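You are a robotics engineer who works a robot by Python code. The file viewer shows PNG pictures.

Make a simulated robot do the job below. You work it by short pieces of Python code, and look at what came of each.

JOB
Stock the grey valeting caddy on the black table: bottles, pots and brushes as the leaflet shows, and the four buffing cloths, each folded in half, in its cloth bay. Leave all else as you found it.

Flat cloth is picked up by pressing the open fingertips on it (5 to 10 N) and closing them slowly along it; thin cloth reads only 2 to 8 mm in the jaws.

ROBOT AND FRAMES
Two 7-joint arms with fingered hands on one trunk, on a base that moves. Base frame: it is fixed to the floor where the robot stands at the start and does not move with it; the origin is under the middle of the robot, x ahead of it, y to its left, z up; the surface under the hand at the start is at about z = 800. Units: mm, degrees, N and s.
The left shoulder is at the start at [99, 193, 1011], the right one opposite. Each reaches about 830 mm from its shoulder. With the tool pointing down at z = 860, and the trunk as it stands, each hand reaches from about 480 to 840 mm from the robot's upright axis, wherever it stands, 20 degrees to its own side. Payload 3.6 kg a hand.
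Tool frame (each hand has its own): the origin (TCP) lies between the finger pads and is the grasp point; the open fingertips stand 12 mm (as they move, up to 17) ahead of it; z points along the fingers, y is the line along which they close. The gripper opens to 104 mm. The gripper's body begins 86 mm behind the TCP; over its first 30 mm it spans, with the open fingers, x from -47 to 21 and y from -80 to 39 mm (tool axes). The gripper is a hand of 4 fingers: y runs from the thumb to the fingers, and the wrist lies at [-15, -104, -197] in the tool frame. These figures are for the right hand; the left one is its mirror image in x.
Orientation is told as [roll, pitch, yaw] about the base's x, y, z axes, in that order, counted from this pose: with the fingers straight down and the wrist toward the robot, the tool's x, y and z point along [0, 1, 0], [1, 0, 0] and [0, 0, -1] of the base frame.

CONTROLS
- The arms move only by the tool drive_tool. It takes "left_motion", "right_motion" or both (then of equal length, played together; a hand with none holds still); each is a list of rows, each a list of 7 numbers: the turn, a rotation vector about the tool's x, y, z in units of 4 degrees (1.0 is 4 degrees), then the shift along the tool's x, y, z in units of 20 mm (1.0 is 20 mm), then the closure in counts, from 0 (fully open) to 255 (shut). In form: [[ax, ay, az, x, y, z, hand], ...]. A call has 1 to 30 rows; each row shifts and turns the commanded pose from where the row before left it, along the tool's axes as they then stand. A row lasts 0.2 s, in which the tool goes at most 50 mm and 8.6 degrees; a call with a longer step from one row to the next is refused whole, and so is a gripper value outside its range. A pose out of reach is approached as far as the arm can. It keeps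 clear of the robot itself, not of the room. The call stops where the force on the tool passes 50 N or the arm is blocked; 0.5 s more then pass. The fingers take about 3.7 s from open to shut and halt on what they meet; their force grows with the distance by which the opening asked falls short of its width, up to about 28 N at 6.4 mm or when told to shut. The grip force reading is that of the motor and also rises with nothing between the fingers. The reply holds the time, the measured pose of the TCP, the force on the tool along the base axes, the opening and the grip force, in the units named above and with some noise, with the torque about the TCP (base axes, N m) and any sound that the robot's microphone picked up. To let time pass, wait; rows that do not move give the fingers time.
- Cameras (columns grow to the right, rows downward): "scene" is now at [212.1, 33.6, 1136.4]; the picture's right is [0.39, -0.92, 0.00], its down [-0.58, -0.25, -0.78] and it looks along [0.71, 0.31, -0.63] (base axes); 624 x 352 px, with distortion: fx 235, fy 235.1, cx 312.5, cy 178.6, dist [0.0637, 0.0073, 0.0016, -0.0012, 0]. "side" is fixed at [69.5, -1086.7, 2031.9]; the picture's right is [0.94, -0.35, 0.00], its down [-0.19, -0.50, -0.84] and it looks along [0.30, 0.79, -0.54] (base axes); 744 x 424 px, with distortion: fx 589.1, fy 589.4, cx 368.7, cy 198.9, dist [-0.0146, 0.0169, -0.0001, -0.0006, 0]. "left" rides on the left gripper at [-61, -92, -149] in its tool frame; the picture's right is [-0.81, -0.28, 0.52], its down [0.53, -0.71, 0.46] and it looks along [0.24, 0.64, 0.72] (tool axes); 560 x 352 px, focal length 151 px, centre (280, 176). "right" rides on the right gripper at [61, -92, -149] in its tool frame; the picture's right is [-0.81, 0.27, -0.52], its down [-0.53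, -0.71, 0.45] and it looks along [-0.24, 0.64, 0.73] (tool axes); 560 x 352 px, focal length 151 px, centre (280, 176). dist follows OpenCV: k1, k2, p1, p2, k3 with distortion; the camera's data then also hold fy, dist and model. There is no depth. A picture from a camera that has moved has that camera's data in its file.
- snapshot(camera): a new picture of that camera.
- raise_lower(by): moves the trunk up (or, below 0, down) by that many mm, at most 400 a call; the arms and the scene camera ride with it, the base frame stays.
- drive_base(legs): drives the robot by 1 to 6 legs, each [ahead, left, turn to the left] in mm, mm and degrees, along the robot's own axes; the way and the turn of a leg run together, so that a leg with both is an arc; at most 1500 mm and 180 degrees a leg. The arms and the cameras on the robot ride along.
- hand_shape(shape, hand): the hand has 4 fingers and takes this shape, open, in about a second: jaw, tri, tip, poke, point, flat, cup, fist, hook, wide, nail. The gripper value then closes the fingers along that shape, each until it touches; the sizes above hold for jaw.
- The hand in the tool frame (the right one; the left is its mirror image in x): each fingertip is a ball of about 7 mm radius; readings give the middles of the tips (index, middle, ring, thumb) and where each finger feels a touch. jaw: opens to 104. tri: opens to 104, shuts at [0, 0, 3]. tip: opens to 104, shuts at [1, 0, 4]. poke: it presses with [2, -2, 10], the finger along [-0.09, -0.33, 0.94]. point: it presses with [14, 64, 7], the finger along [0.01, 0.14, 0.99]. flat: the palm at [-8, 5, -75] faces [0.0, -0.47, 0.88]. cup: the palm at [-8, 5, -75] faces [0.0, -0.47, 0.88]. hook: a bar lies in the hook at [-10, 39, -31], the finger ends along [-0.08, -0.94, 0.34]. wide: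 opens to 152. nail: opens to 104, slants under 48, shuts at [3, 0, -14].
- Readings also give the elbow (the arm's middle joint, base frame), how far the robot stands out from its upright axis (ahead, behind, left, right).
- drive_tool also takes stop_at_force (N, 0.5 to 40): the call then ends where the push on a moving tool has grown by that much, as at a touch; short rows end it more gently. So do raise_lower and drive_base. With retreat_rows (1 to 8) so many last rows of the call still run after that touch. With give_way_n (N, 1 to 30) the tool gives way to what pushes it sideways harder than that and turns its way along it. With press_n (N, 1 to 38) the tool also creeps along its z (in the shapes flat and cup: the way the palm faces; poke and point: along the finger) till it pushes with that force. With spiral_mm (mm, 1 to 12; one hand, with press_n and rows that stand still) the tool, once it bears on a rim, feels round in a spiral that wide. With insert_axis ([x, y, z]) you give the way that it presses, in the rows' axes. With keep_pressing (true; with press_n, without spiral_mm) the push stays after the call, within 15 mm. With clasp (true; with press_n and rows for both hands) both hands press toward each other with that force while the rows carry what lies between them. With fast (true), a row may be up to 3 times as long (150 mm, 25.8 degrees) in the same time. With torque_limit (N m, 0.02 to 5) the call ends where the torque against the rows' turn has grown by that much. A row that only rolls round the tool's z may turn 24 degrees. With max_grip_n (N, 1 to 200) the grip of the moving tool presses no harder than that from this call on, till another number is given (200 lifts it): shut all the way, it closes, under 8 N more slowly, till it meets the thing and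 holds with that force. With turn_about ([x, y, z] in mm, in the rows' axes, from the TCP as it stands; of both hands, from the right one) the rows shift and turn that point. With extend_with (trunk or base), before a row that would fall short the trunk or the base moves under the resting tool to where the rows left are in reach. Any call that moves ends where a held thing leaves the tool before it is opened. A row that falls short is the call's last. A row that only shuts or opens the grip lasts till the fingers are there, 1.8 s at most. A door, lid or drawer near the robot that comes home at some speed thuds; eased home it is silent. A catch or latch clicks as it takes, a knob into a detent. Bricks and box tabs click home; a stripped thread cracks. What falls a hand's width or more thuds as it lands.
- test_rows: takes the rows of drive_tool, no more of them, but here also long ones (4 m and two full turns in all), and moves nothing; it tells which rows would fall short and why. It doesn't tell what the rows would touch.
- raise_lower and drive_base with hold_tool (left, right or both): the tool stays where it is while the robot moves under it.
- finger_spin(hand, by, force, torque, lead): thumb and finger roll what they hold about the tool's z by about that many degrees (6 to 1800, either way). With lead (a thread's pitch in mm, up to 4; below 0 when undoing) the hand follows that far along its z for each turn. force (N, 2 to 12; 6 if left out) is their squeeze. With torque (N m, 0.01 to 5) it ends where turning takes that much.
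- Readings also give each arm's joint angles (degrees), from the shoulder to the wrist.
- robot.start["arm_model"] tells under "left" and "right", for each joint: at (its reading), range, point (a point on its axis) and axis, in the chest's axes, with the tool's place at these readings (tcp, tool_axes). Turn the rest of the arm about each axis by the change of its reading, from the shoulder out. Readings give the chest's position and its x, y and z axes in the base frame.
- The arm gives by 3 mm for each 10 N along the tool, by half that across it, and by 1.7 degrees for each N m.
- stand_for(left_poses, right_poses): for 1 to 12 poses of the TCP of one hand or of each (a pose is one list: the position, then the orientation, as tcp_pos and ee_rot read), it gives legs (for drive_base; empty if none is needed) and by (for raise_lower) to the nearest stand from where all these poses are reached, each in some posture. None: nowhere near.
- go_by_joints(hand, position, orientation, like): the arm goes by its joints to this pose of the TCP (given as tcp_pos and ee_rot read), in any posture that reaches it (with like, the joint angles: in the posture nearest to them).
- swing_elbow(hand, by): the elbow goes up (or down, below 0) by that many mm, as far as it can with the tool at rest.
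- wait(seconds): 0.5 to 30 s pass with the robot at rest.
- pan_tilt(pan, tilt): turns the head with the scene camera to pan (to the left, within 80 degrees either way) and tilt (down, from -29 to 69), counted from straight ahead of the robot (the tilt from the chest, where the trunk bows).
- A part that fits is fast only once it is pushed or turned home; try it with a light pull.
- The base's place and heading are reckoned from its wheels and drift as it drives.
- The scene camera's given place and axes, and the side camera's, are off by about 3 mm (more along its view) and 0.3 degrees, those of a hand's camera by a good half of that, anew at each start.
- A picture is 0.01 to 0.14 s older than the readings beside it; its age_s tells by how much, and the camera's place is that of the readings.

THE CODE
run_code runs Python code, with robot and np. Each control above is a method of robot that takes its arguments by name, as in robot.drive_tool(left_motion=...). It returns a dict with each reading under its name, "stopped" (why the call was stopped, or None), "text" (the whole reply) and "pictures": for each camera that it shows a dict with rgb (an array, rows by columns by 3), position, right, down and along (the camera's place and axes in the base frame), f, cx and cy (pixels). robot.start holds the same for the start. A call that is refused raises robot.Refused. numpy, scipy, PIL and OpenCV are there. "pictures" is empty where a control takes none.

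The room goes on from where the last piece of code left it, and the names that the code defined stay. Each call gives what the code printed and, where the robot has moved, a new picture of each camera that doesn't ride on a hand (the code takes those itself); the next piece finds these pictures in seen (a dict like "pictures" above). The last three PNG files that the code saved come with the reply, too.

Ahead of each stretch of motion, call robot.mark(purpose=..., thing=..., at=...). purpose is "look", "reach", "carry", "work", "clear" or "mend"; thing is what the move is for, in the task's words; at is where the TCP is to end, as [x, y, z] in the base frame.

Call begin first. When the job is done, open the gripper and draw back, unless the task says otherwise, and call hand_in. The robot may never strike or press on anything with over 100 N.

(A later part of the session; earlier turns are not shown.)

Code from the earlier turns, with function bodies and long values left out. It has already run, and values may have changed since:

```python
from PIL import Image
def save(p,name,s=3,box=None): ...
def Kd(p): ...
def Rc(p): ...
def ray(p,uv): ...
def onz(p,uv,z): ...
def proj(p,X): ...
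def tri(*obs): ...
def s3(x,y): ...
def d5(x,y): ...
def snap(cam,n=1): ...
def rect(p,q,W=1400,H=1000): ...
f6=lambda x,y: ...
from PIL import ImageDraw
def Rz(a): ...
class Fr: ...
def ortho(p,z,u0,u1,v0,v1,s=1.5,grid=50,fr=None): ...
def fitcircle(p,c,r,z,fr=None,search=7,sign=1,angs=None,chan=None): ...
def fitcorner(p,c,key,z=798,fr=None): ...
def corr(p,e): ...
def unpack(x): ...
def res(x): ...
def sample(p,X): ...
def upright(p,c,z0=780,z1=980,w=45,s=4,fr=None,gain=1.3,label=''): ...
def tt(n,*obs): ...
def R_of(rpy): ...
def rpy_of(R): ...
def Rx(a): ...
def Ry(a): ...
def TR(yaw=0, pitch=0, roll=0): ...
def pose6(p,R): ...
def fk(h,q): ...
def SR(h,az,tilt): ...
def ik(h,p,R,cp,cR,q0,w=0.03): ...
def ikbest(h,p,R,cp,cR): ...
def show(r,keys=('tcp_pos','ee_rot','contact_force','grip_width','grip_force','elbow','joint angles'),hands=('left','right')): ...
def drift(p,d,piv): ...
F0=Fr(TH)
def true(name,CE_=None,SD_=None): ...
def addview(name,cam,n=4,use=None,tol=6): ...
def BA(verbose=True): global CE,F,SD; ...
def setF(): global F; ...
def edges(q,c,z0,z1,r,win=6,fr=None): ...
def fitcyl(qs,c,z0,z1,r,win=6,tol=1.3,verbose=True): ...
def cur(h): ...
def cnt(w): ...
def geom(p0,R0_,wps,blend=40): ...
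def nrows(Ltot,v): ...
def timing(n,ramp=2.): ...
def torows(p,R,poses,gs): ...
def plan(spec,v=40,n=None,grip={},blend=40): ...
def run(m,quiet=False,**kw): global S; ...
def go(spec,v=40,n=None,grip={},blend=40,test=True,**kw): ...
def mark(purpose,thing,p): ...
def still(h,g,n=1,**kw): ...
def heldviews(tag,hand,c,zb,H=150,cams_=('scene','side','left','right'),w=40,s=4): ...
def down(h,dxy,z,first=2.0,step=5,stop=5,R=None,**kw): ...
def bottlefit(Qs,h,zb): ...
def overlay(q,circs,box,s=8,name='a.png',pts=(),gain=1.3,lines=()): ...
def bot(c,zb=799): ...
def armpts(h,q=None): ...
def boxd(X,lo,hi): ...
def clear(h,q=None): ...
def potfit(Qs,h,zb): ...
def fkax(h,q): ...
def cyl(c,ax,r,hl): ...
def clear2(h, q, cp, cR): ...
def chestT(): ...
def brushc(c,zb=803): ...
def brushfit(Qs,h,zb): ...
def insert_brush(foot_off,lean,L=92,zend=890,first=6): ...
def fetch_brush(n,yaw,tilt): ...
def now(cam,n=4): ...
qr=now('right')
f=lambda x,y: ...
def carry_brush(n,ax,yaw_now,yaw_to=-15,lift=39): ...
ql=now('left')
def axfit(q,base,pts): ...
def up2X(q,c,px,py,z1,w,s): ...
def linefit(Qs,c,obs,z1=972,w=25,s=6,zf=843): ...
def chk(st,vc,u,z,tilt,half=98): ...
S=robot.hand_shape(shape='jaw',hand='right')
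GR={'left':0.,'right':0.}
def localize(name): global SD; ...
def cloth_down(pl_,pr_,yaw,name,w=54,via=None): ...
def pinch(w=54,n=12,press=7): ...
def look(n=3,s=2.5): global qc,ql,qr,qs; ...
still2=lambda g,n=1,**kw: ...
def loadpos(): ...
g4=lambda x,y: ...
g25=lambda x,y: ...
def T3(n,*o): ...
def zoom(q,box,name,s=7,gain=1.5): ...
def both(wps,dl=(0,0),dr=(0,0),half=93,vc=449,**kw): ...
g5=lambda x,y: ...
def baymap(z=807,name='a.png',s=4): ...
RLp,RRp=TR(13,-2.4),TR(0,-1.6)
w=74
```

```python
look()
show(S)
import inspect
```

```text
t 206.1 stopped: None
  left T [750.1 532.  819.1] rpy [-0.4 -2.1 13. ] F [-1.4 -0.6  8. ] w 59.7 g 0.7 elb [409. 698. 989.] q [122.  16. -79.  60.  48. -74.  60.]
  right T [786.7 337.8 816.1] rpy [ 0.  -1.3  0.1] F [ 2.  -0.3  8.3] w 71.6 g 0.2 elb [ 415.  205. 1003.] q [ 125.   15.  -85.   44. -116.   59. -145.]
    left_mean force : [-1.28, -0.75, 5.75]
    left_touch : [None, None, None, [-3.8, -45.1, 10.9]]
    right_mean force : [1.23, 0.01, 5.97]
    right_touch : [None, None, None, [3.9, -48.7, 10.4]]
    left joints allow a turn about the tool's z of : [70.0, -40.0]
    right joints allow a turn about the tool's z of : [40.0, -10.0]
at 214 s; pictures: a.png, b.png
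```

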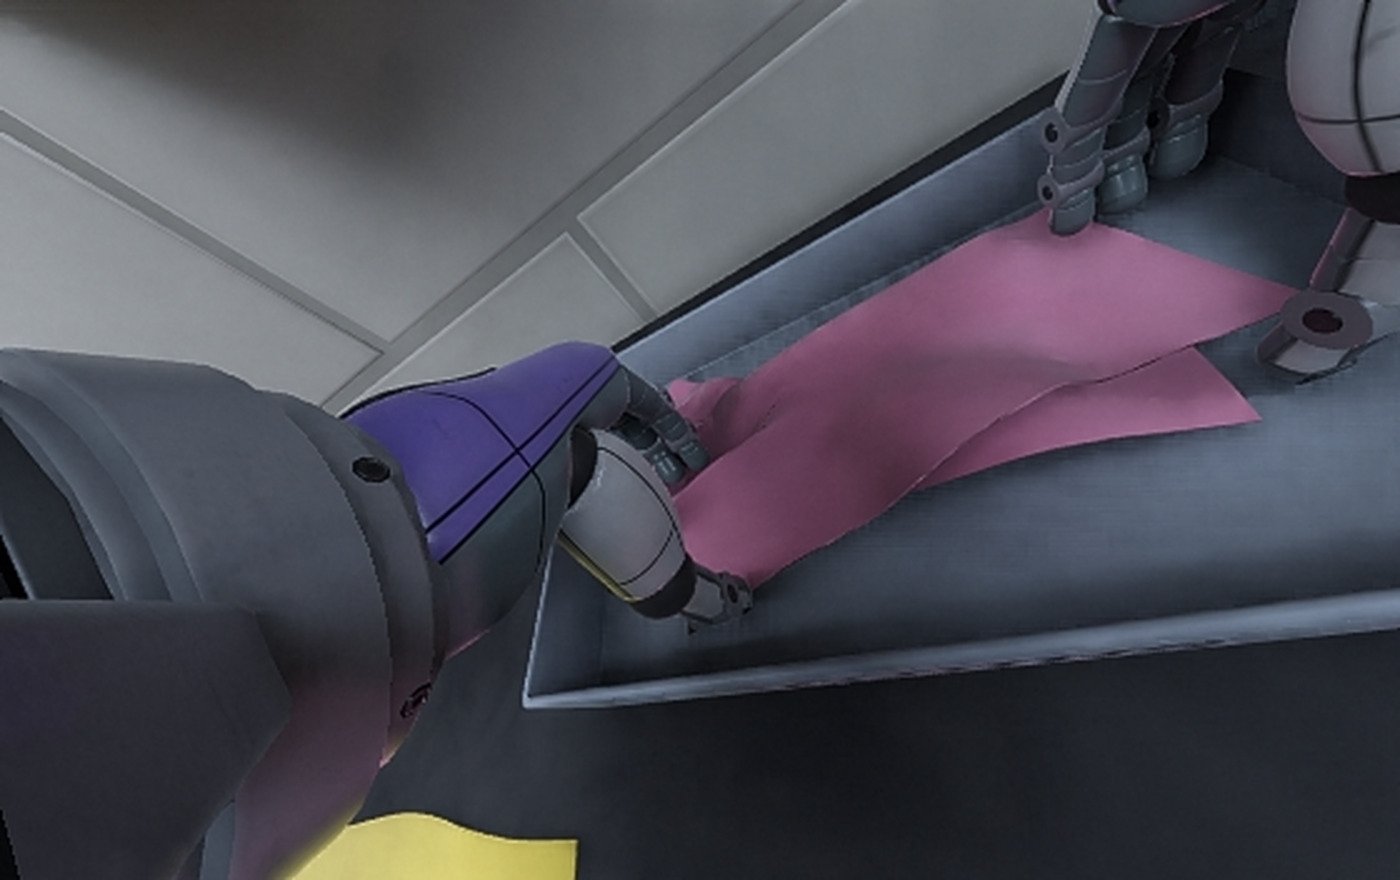

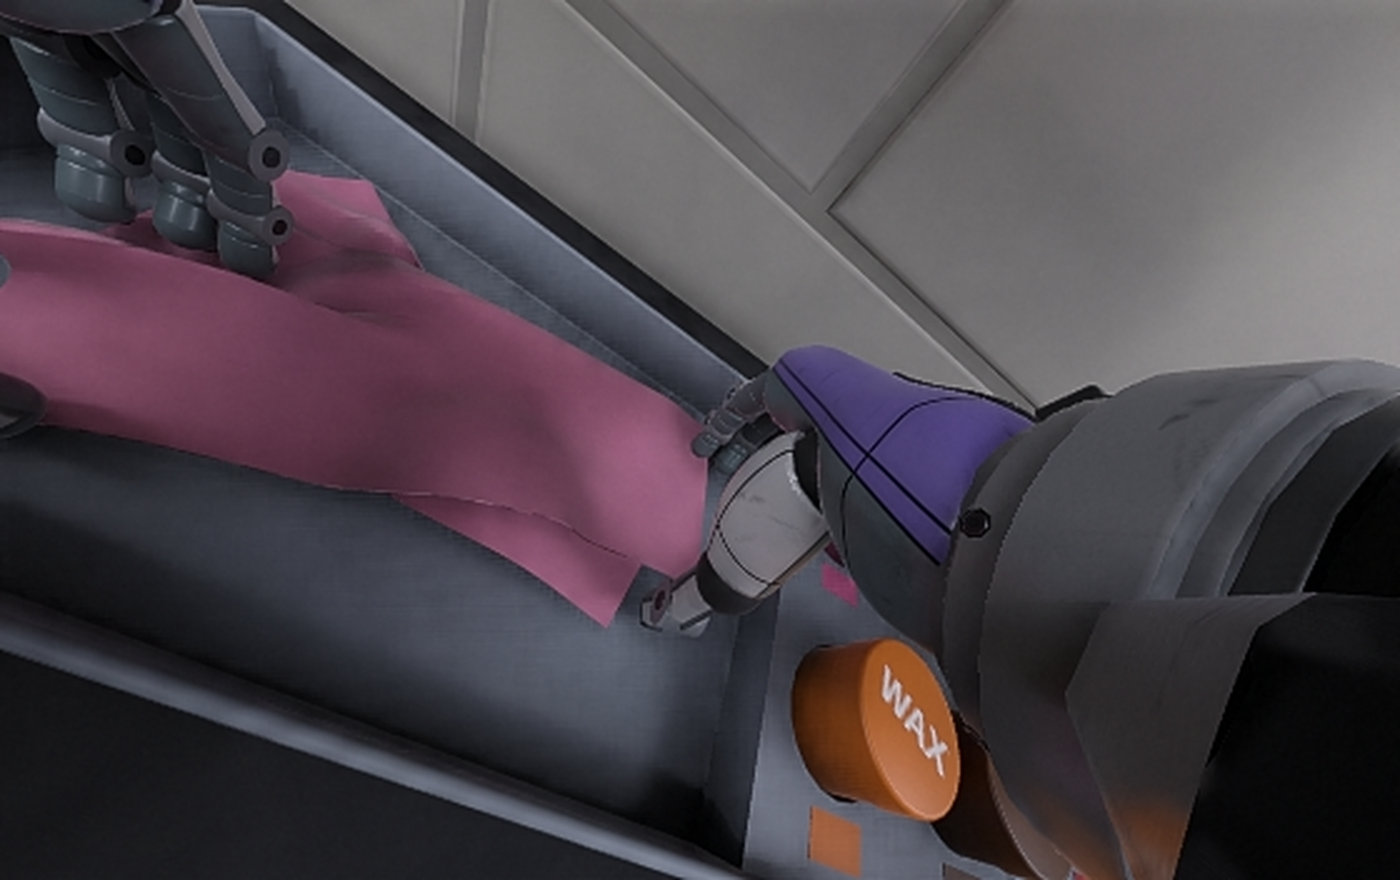

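```python
mark('mend','pink cloth',(770,440,817))
gl,gr=GR['left'],GR['right']
run({'left_motion':[[0.25,0,0,0,0,0,gl],[0,0,0,0,0,0,gl],[0,0,0,0,0,0,gl]],'right_motion':[[0.12,0,0,0,0,0,gr],[0,0,0,0,0,0,gr],[0,0,0,0,0,0,gr]]},press_n=9)
loadpos()
still2(255,14,press_n=9)
loadpos()
look()
```

```text
t 215.5 stopped: None
  left T [750.5 531.6 818.7] rpy [-0.4 -1.5 13. ] F [-0.9 -0.2  8.8] w 54.5 g 0.7 elb [409. 695. 990.] q [122.  15. -79.  59.  49. -74.  58.]
  right T [786.9 337.2 816.2] rpy [ 0.1 -1.1  0.1] F [ 0.9 -0.7  9.9] w 75.7 g 0.0 elb [ 416.  206. 1003.] q [ 125.   14.  -84.   44. -116.   59. -145.]
    left_mean force : [-0.92, -0.11, 8.2]
    left_touch : [None, None, None, [-3.7, -42.4, 11.3]]
    right_mean force : [1.14, -0.68, 8.74]
    right_touch : [None, None, None, [3.5, -51.1, 10.6]]
    left joints allow a turn about the tool's z of : [70.0, -40.0]
    right joints allow a turn about the tool's z of : [30.0, -10.0]
left load at du -24 dv -8 [[-5.7, 31.5, 4.8], [11.2, 32.3, 4.2], [26.5, 28.0, 0.3], [-0.1, -37.9, 3.9]] [None, None, None, [-3.7, -42.4, 11.3]]
right load at du 0 dv 6 [[6.3, 42.5, 4.6], [-11.4, 43.7, 3.9], [-28.4, 45.3, -0.1], [-0.3, -44.8, 2.8]] [None, None, None, [3.5, -51.1, 10.6]]
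t 221.8 stopped: stopped in row 5 (right hand): the held thing left the tool; the commanded pose is now the measured one
  left T [752.1 531.9 820.3] rpy [-0.5 -2.2 12.9] F [ 0.3 -0.7  2.2] w 4.1 g 28.3 elb [410. 698. 989.] q [122.  16. -79.  60.  48. -74.  59.]
  right T [788.5 336.6 816.4] rpy [ 0.1 -1.6  0.1] F [ 0.4 -0.7  1.8] w 0.0 g 27.4 elb [ 415.  204. 1004.] q [ 125.   15.  -85.   44. -116.   59. -145.]
    left_mean force : [-2.13, 0.0, 9.35]
    right_mean force : [-0.66, -0.8, 6.27]
    left joints allow a turn about the tool's z of : [70.0, -40.0]
    right joints allow a turn about the tool's z of : [30.0, -10.0]
    stopped in row 5 (right hand) : the held thing left the tool; the commanded pose is now the measured one
left load at du 44 dv 10 [[-7.0, 11.3, 4.6], [11.4, 9.2, 5.1], [28.6, 2.9, 0.2], [-3.5, -1.5, -1.5]] None
right load at du 64 dv -19 [[6.7, 23.6, 3.3], [-10.3, -9.1, -0.6], [-28.1, 7.2, -0.1], [-0.5, 24.5, -8.0]] None
at 222 s; pictures: scene, side, a.png, b.png
```

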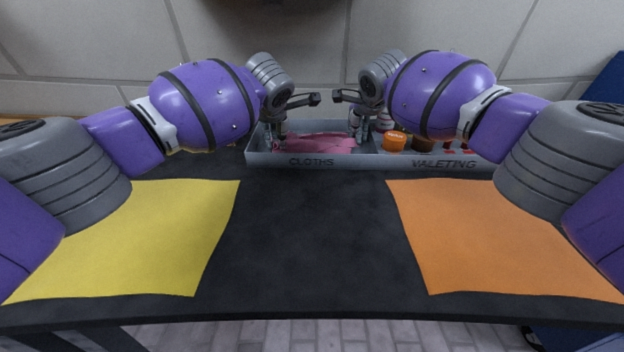

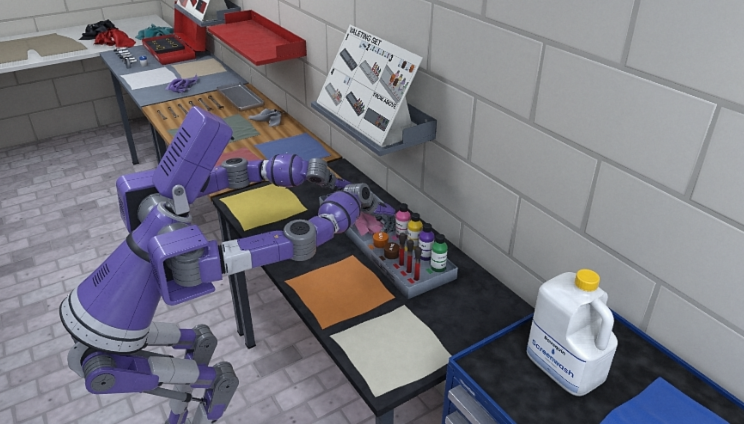

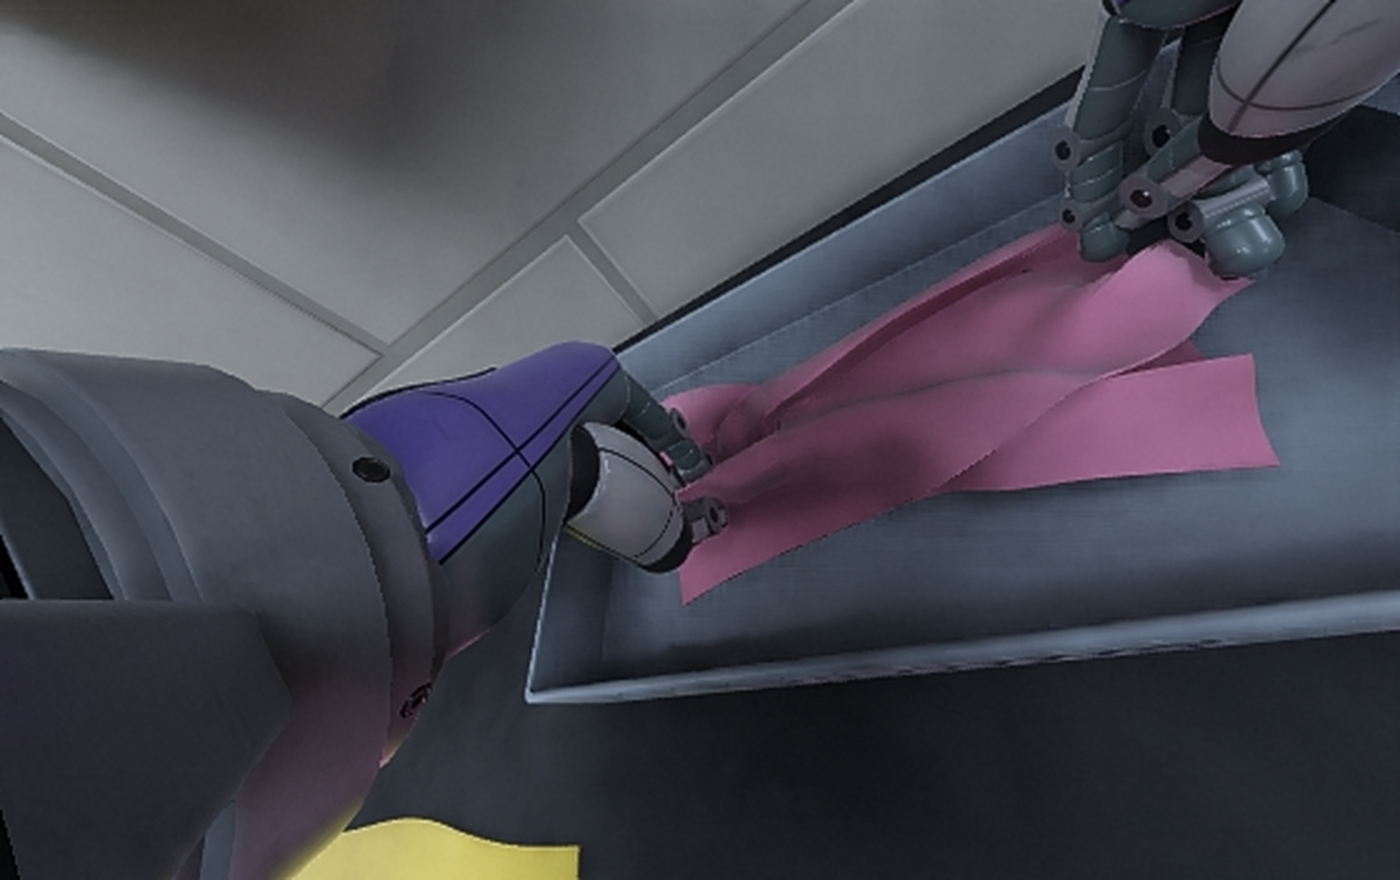

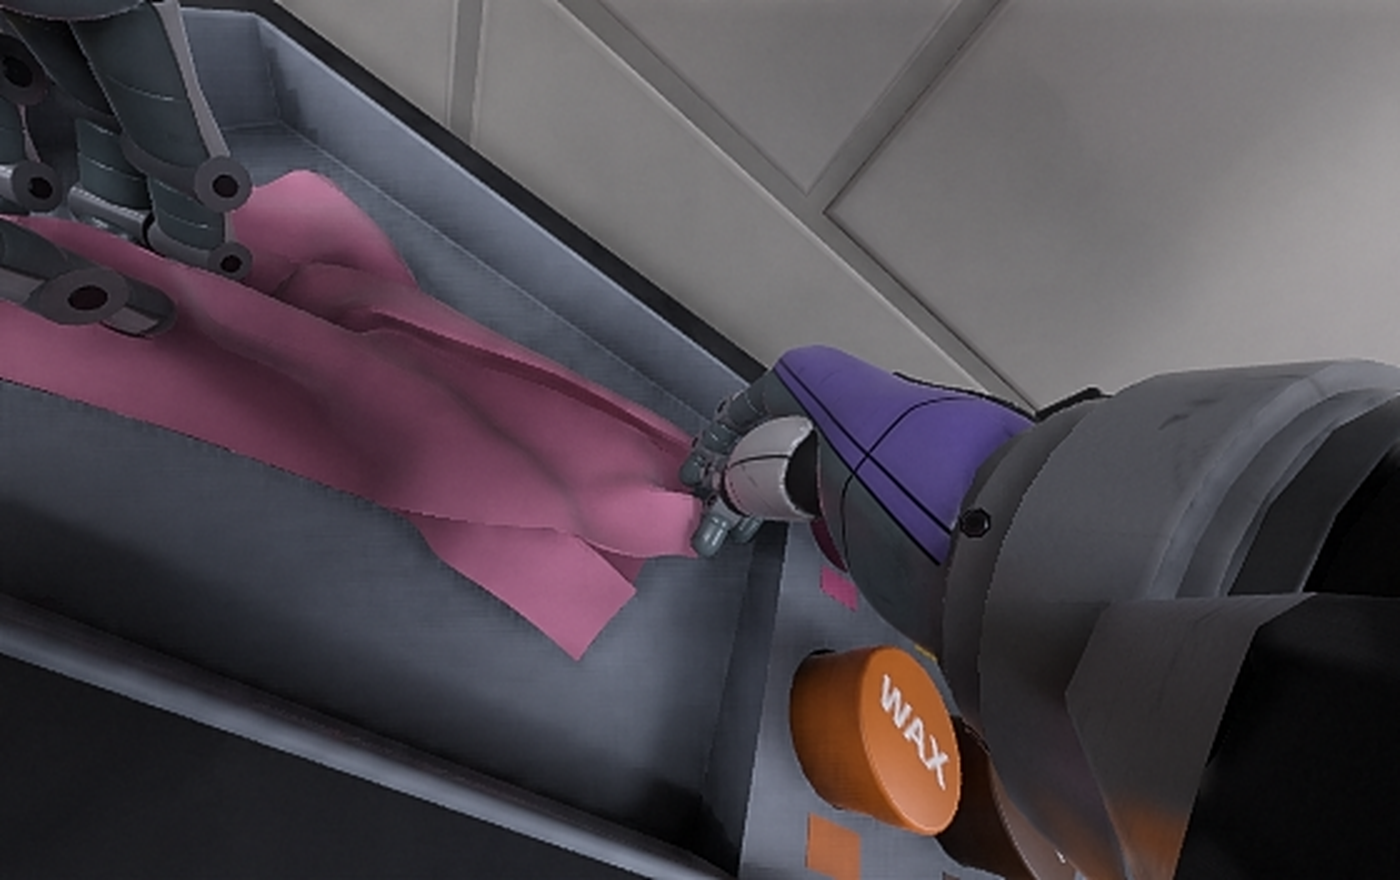

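```python
p,R=cur('right')
mark('mend','pink cloth',p+[0,0,30])
go({'right':[(p+np.array([0,0,30]),R)]},v=12)
print(S['right_fingertips'])
look(); baymap(name='c.png')
```

```text
t 223.4 stopped: None
  right T [788.2 337.3 845.1] rpy [ 0.1 -1.4  0.1] F [-0.1 -0.1  0.1] w 6.4 g 0.0 elb [ 416.  206. 1018.] q [ 128.   14.  -84.   44. -114.   62. -146.]
    right joints allow a turn about the tool's z of : [30.0, -10.0]
[[6.7, 24.0, 3.6], [-12.5, -1.8, 1.5], [-28.1, 7.2, -0.1], [1.4, 10.0, -4.3]]
at 224 s; pictures: scene, side, a.png, b.png, c.png
```

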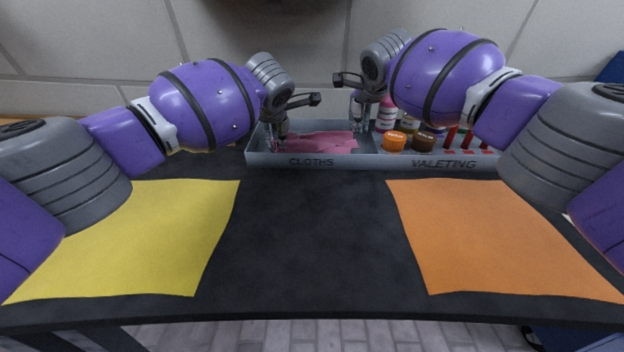

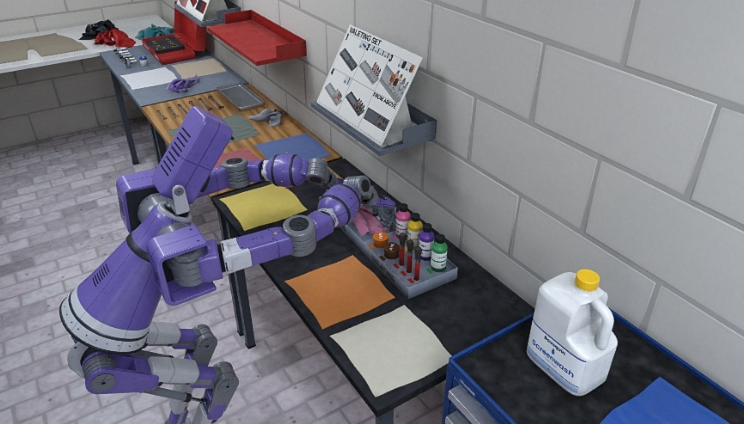

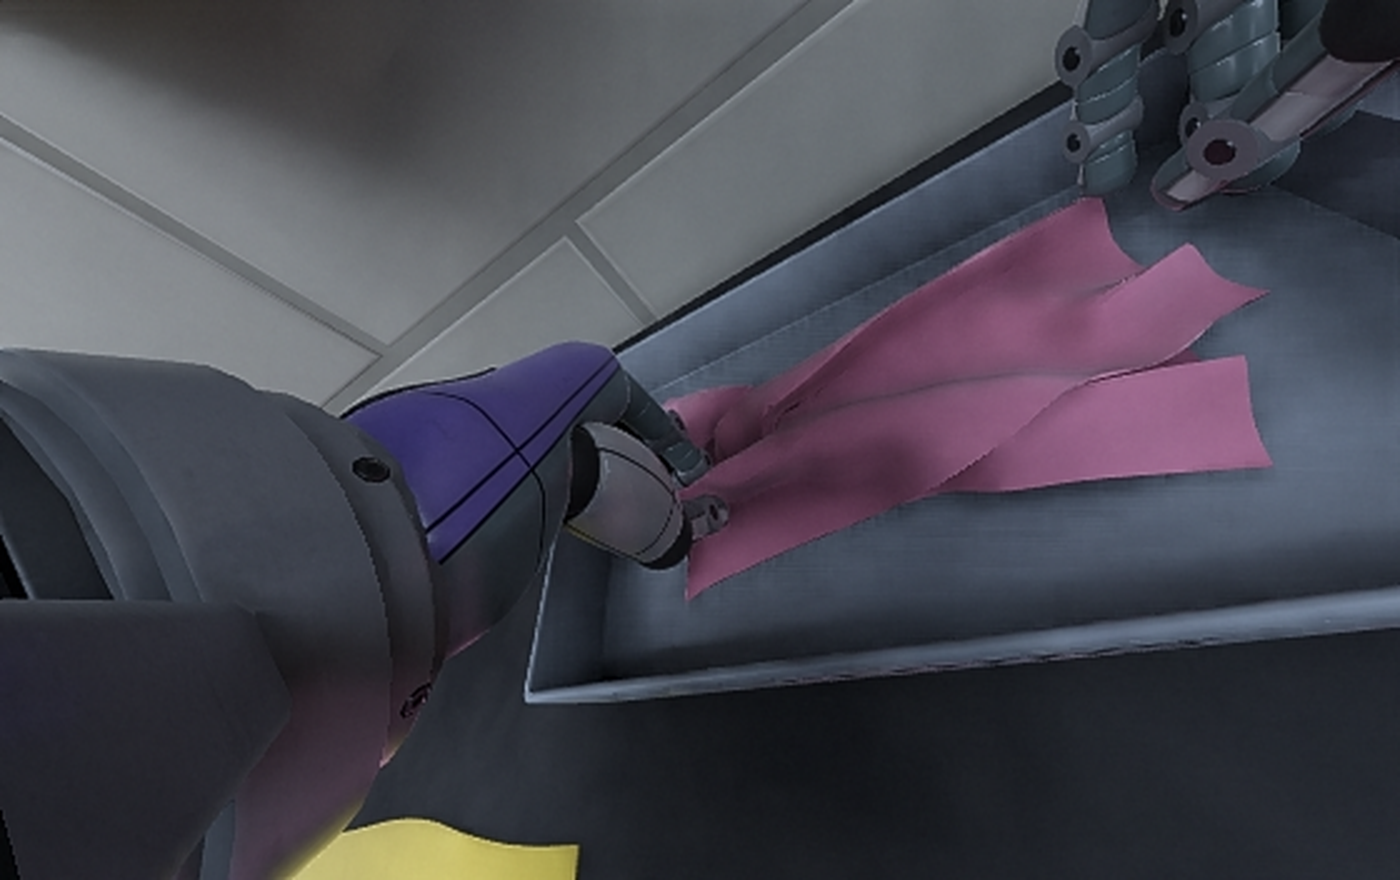

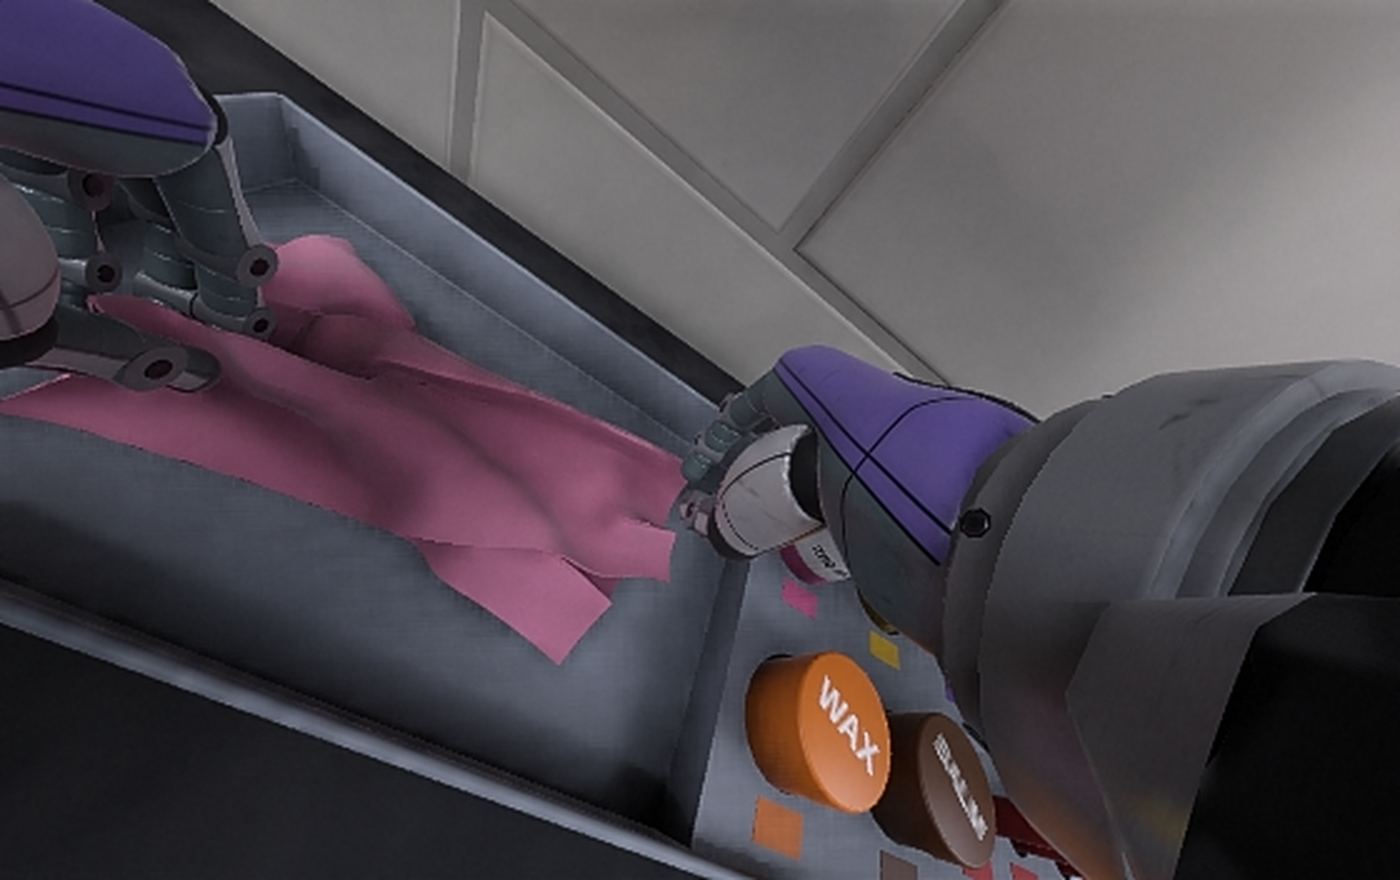

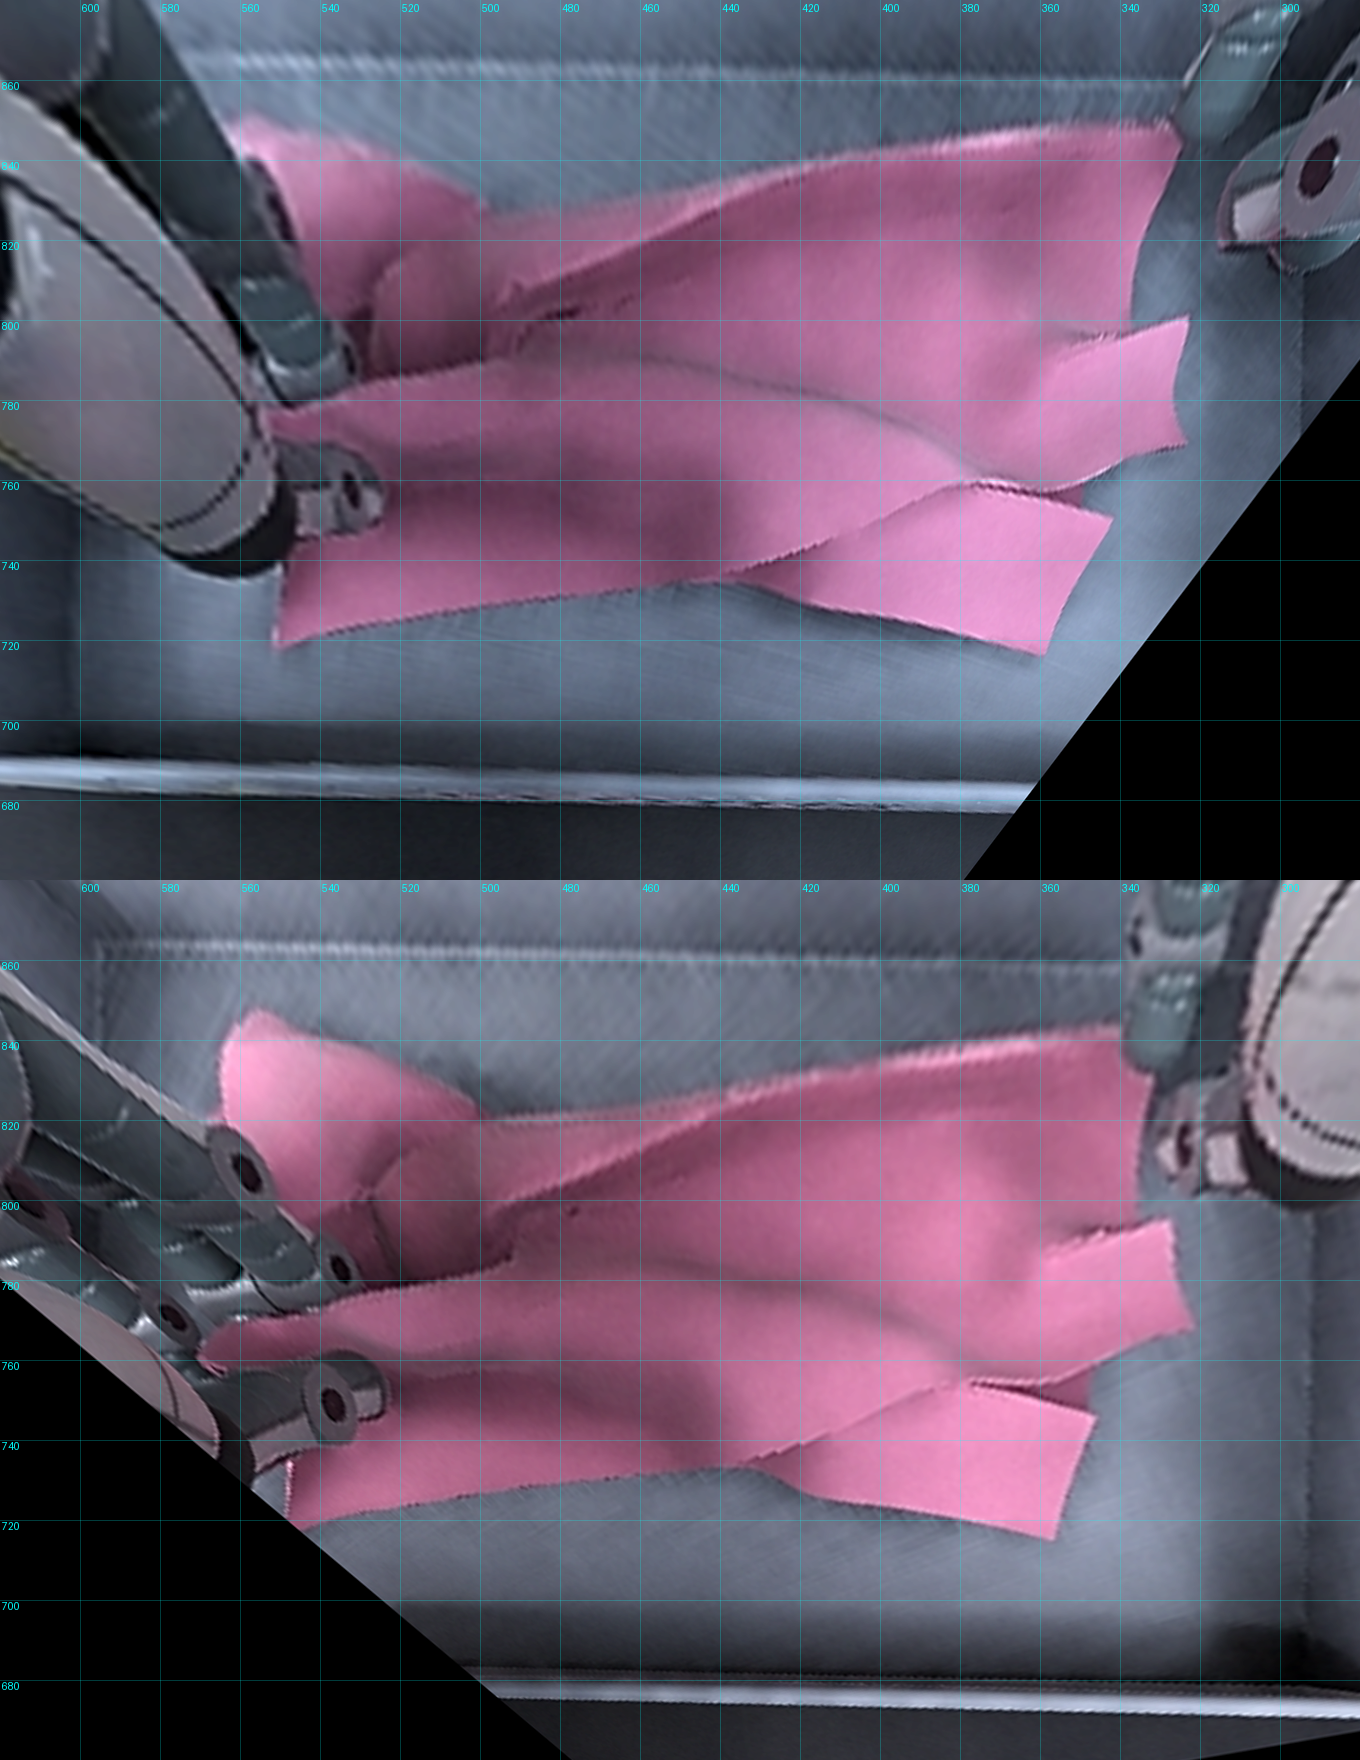

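```python
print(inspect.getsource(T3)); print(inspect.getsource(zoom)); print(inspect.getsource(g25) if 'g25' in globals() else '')
T3('crest',(ql,g25(1190,243)),(qr,g25(675,530)))
T3('corner',(ql,g25(1270,291)),(qr,g25(670,582)))
T3('botcorner',(ql,g25(1272,466)),(qr,g25(558,665)))
T3('botcrest',(ql,g25(1244,355)),(qr,g25(612,603)))
T3('leftcorner',(ql,g25(688,600)),(qr,g25(0,413)))
A=Image.fromarray(ql['rgb']).crop((400,60,540,200)).resize((840,840),Image.BICUBIC)
B=Image.fromarray(qr['rgb']).crop((180,150,320,290)).resize((840,840),Image.BICUBIC)
Image.fromarray(np.clip(np.hstack([np.array(A),np.array(B)])*1.4,0,255).astype(np.uint8)).save('a.png')
```

```text
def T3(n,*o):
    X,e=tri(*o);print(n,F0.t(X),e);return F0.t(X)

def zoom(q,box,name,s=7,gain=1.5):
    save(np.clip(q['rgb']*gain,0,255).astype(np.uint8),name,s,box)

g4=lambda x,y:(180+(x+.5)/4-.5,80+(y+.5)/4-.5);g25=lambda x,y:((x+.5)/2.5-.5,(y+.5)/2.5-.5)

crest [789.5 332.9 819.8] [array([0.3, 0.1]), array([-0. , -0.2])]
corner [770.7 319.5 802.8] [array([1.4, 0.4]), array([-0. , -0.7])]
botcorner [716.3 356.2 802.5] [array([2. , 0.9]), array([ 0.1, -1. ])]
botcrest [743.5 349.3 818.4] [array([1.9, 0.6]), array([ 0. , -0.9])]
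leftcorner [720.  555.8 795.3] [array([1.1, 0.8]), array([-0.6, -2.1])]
at 224 s; pictures: a.png
```

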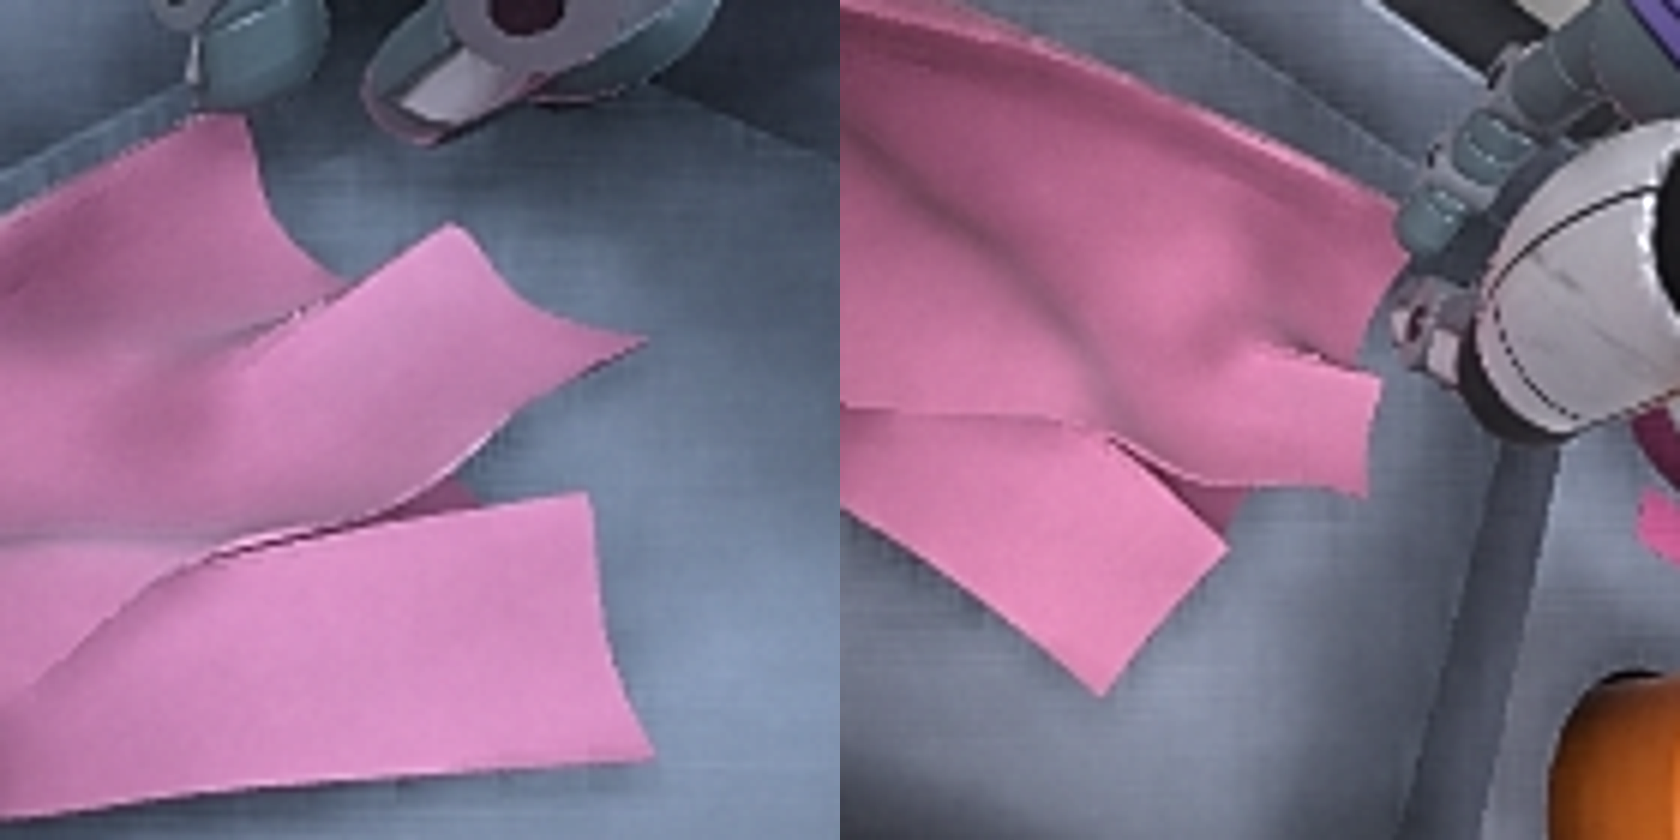

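```python
mark('mend','pink cloth',(787,346,817))
R=TR(0,-1.2)
go({'right':[((787,346,842),R)]},n=9,grip={'right':([0,0.01,1],[cnt(44),cnt(44),cnt(44)])},quiet=True)
print(S['right_fingertips'],S['right_opening'] if 'right_opening' in S else '')
go({'right':[((787,346,820),R)]},v=12)
print(S['right_fingertips'])
look()
```

```text
[[6.6, 27.4, 4.0], [-11.4, 29.0, 3.9], [-28.0, 29.4, -0.4], [-0.1, -29.5, 2.8]] 
t 227.5 stopped: None
  right T [786.5 345.6 819.4] rpy [ 0.  -0.9  0.2] F [-0.1  0.  -0.2] w 42.6 g 0.0 elb [ 416.  211. 1006.] q [ 126.   14.  -85.   43. -116.   60. -145.]
    right joints allow a turn about the tool's z of : [30.0, -10.0]
[[6.6, 27.4, 4.0], [-11.4, 29.0, 3.9], [-28.0, 29.4, -0.4], [-0.1, -29.5, 2.8]]
at 228 s; pictures: scene, side, a.png, b.png
```

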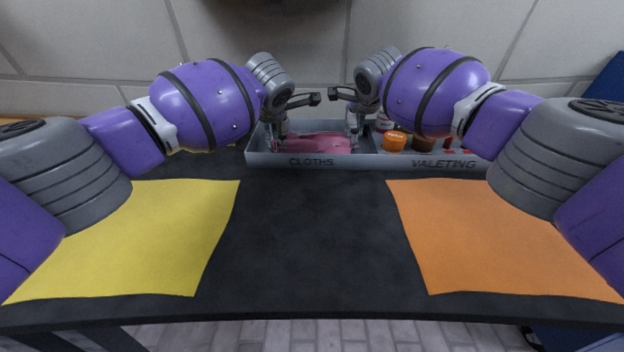

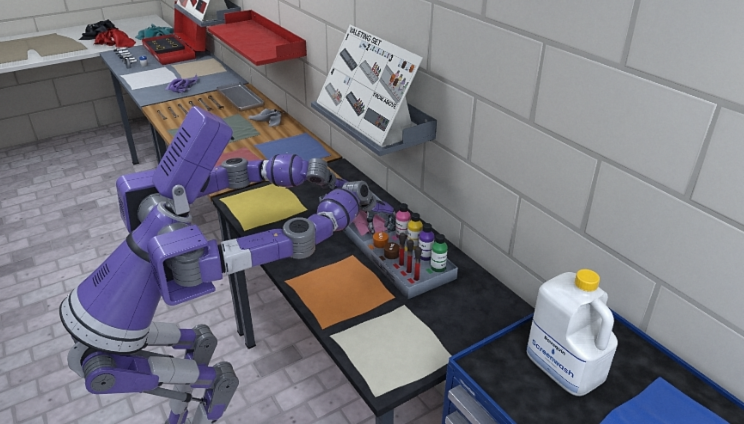

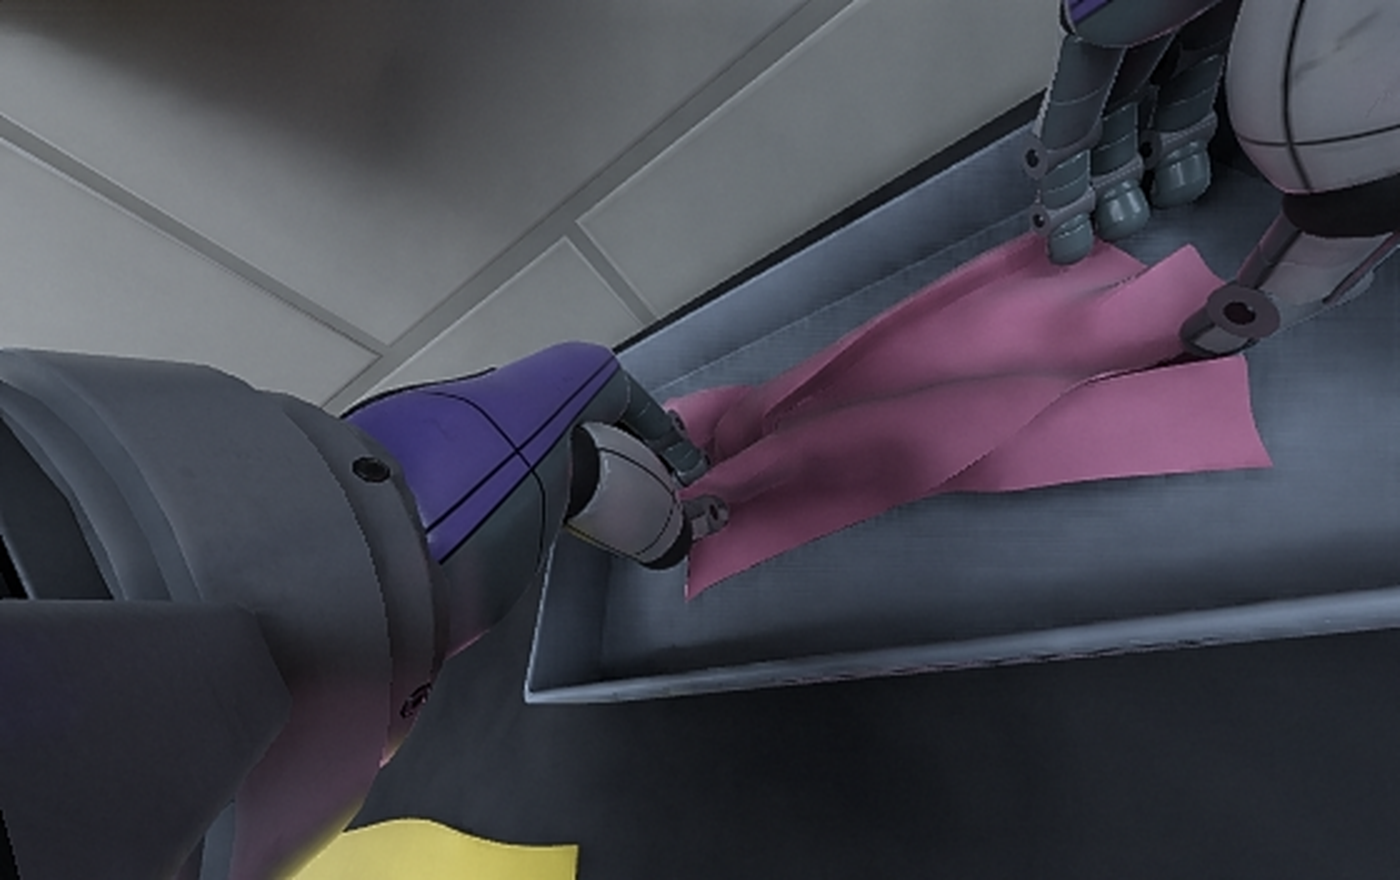

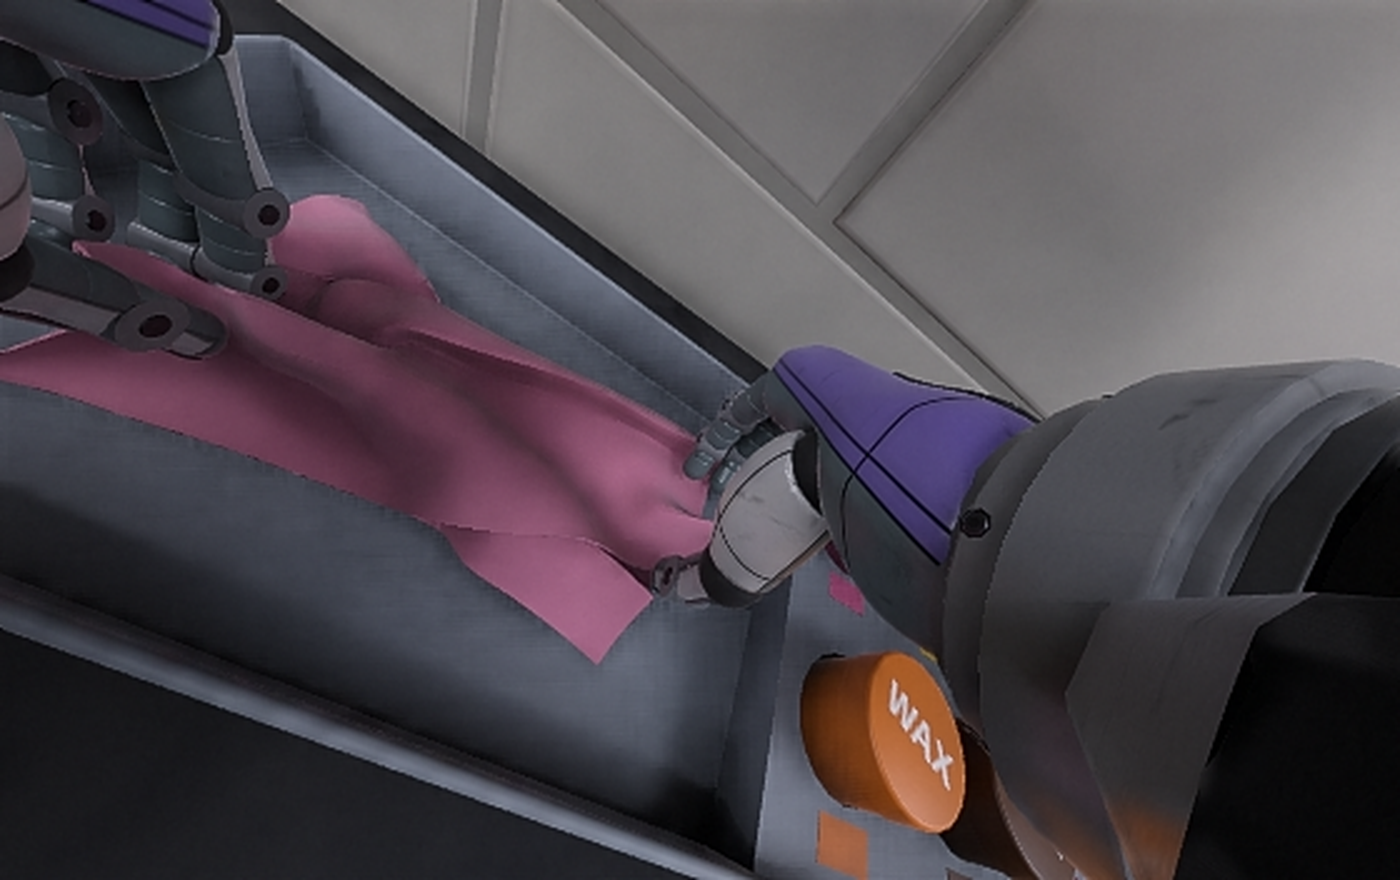

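```python
still('right',GR['right'],3,press_n=3.5)
loadpos()
still('right',255,8,press_n=3.5)
loadpos()
look()
```

```text
t 228.6 stopped: None
  right T [787.1 345.5 816.9] rpy [ 0.1 -1.   0.2] F [-0.2 -0.7  2.2] w 44.7 g 0.0 elb [ 416.  211. 1005.] q [ 125.   14.  -85.   43. -116.   60. -145.]
    left_mean force : [-0.14, -1.87, 3.31]
    right_mean force : [-0.06, -0.39, 1.15]
    right joints allow a turn about the tool's z of : [30.0, -10.0]
left load at du 21 dv 2 [[-6.9, 12.2, 6.1], [10.5, 6.9, 2.4], [27.2, 2.6, 0.7], [-5.0, -1.6, 0.2]] None
right load at du 44 dv 33 [[6.0, 29.5, 3.6], [-11.4, 29.0, 3.9], [-28.0, 29.4, -0.4], [-0.1, -29.5, 2.8]] None
t 232.8 stopped: None
  right T [786.9 346.1 817.6] rpy [ 0.1 -1.   0.2] F [0.3 1.3 3.6] w 0.0 g 28.4 elb [ 416.  211. 1005.] q [ 125.   13.  -85.   43. -116.   60. -145.]
    left_mean force : [0.08, -1.94, 3.21]
    right_mean force : [-0.38, 0.05, 2.96]
    right joints allow a turn about the tool's z of : [30.0, -10.0]
left load at du 20 dv 5 [[-6.9, 12.2, 6.1], [10.5, 6.9, 2.4], [27.2, 2.6, 0.7], [-5.0, -1.6, 0.2]] None
right load at du 16 dv 11 [[5.3, 9.3, 3.3], [-10.8, -0.2, 3.9], [-27.9, -1.4, 0.1], [1.4, -2.3, 3.1]] None
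at 233 s; pictures: scene, side, a.png, b.png
```

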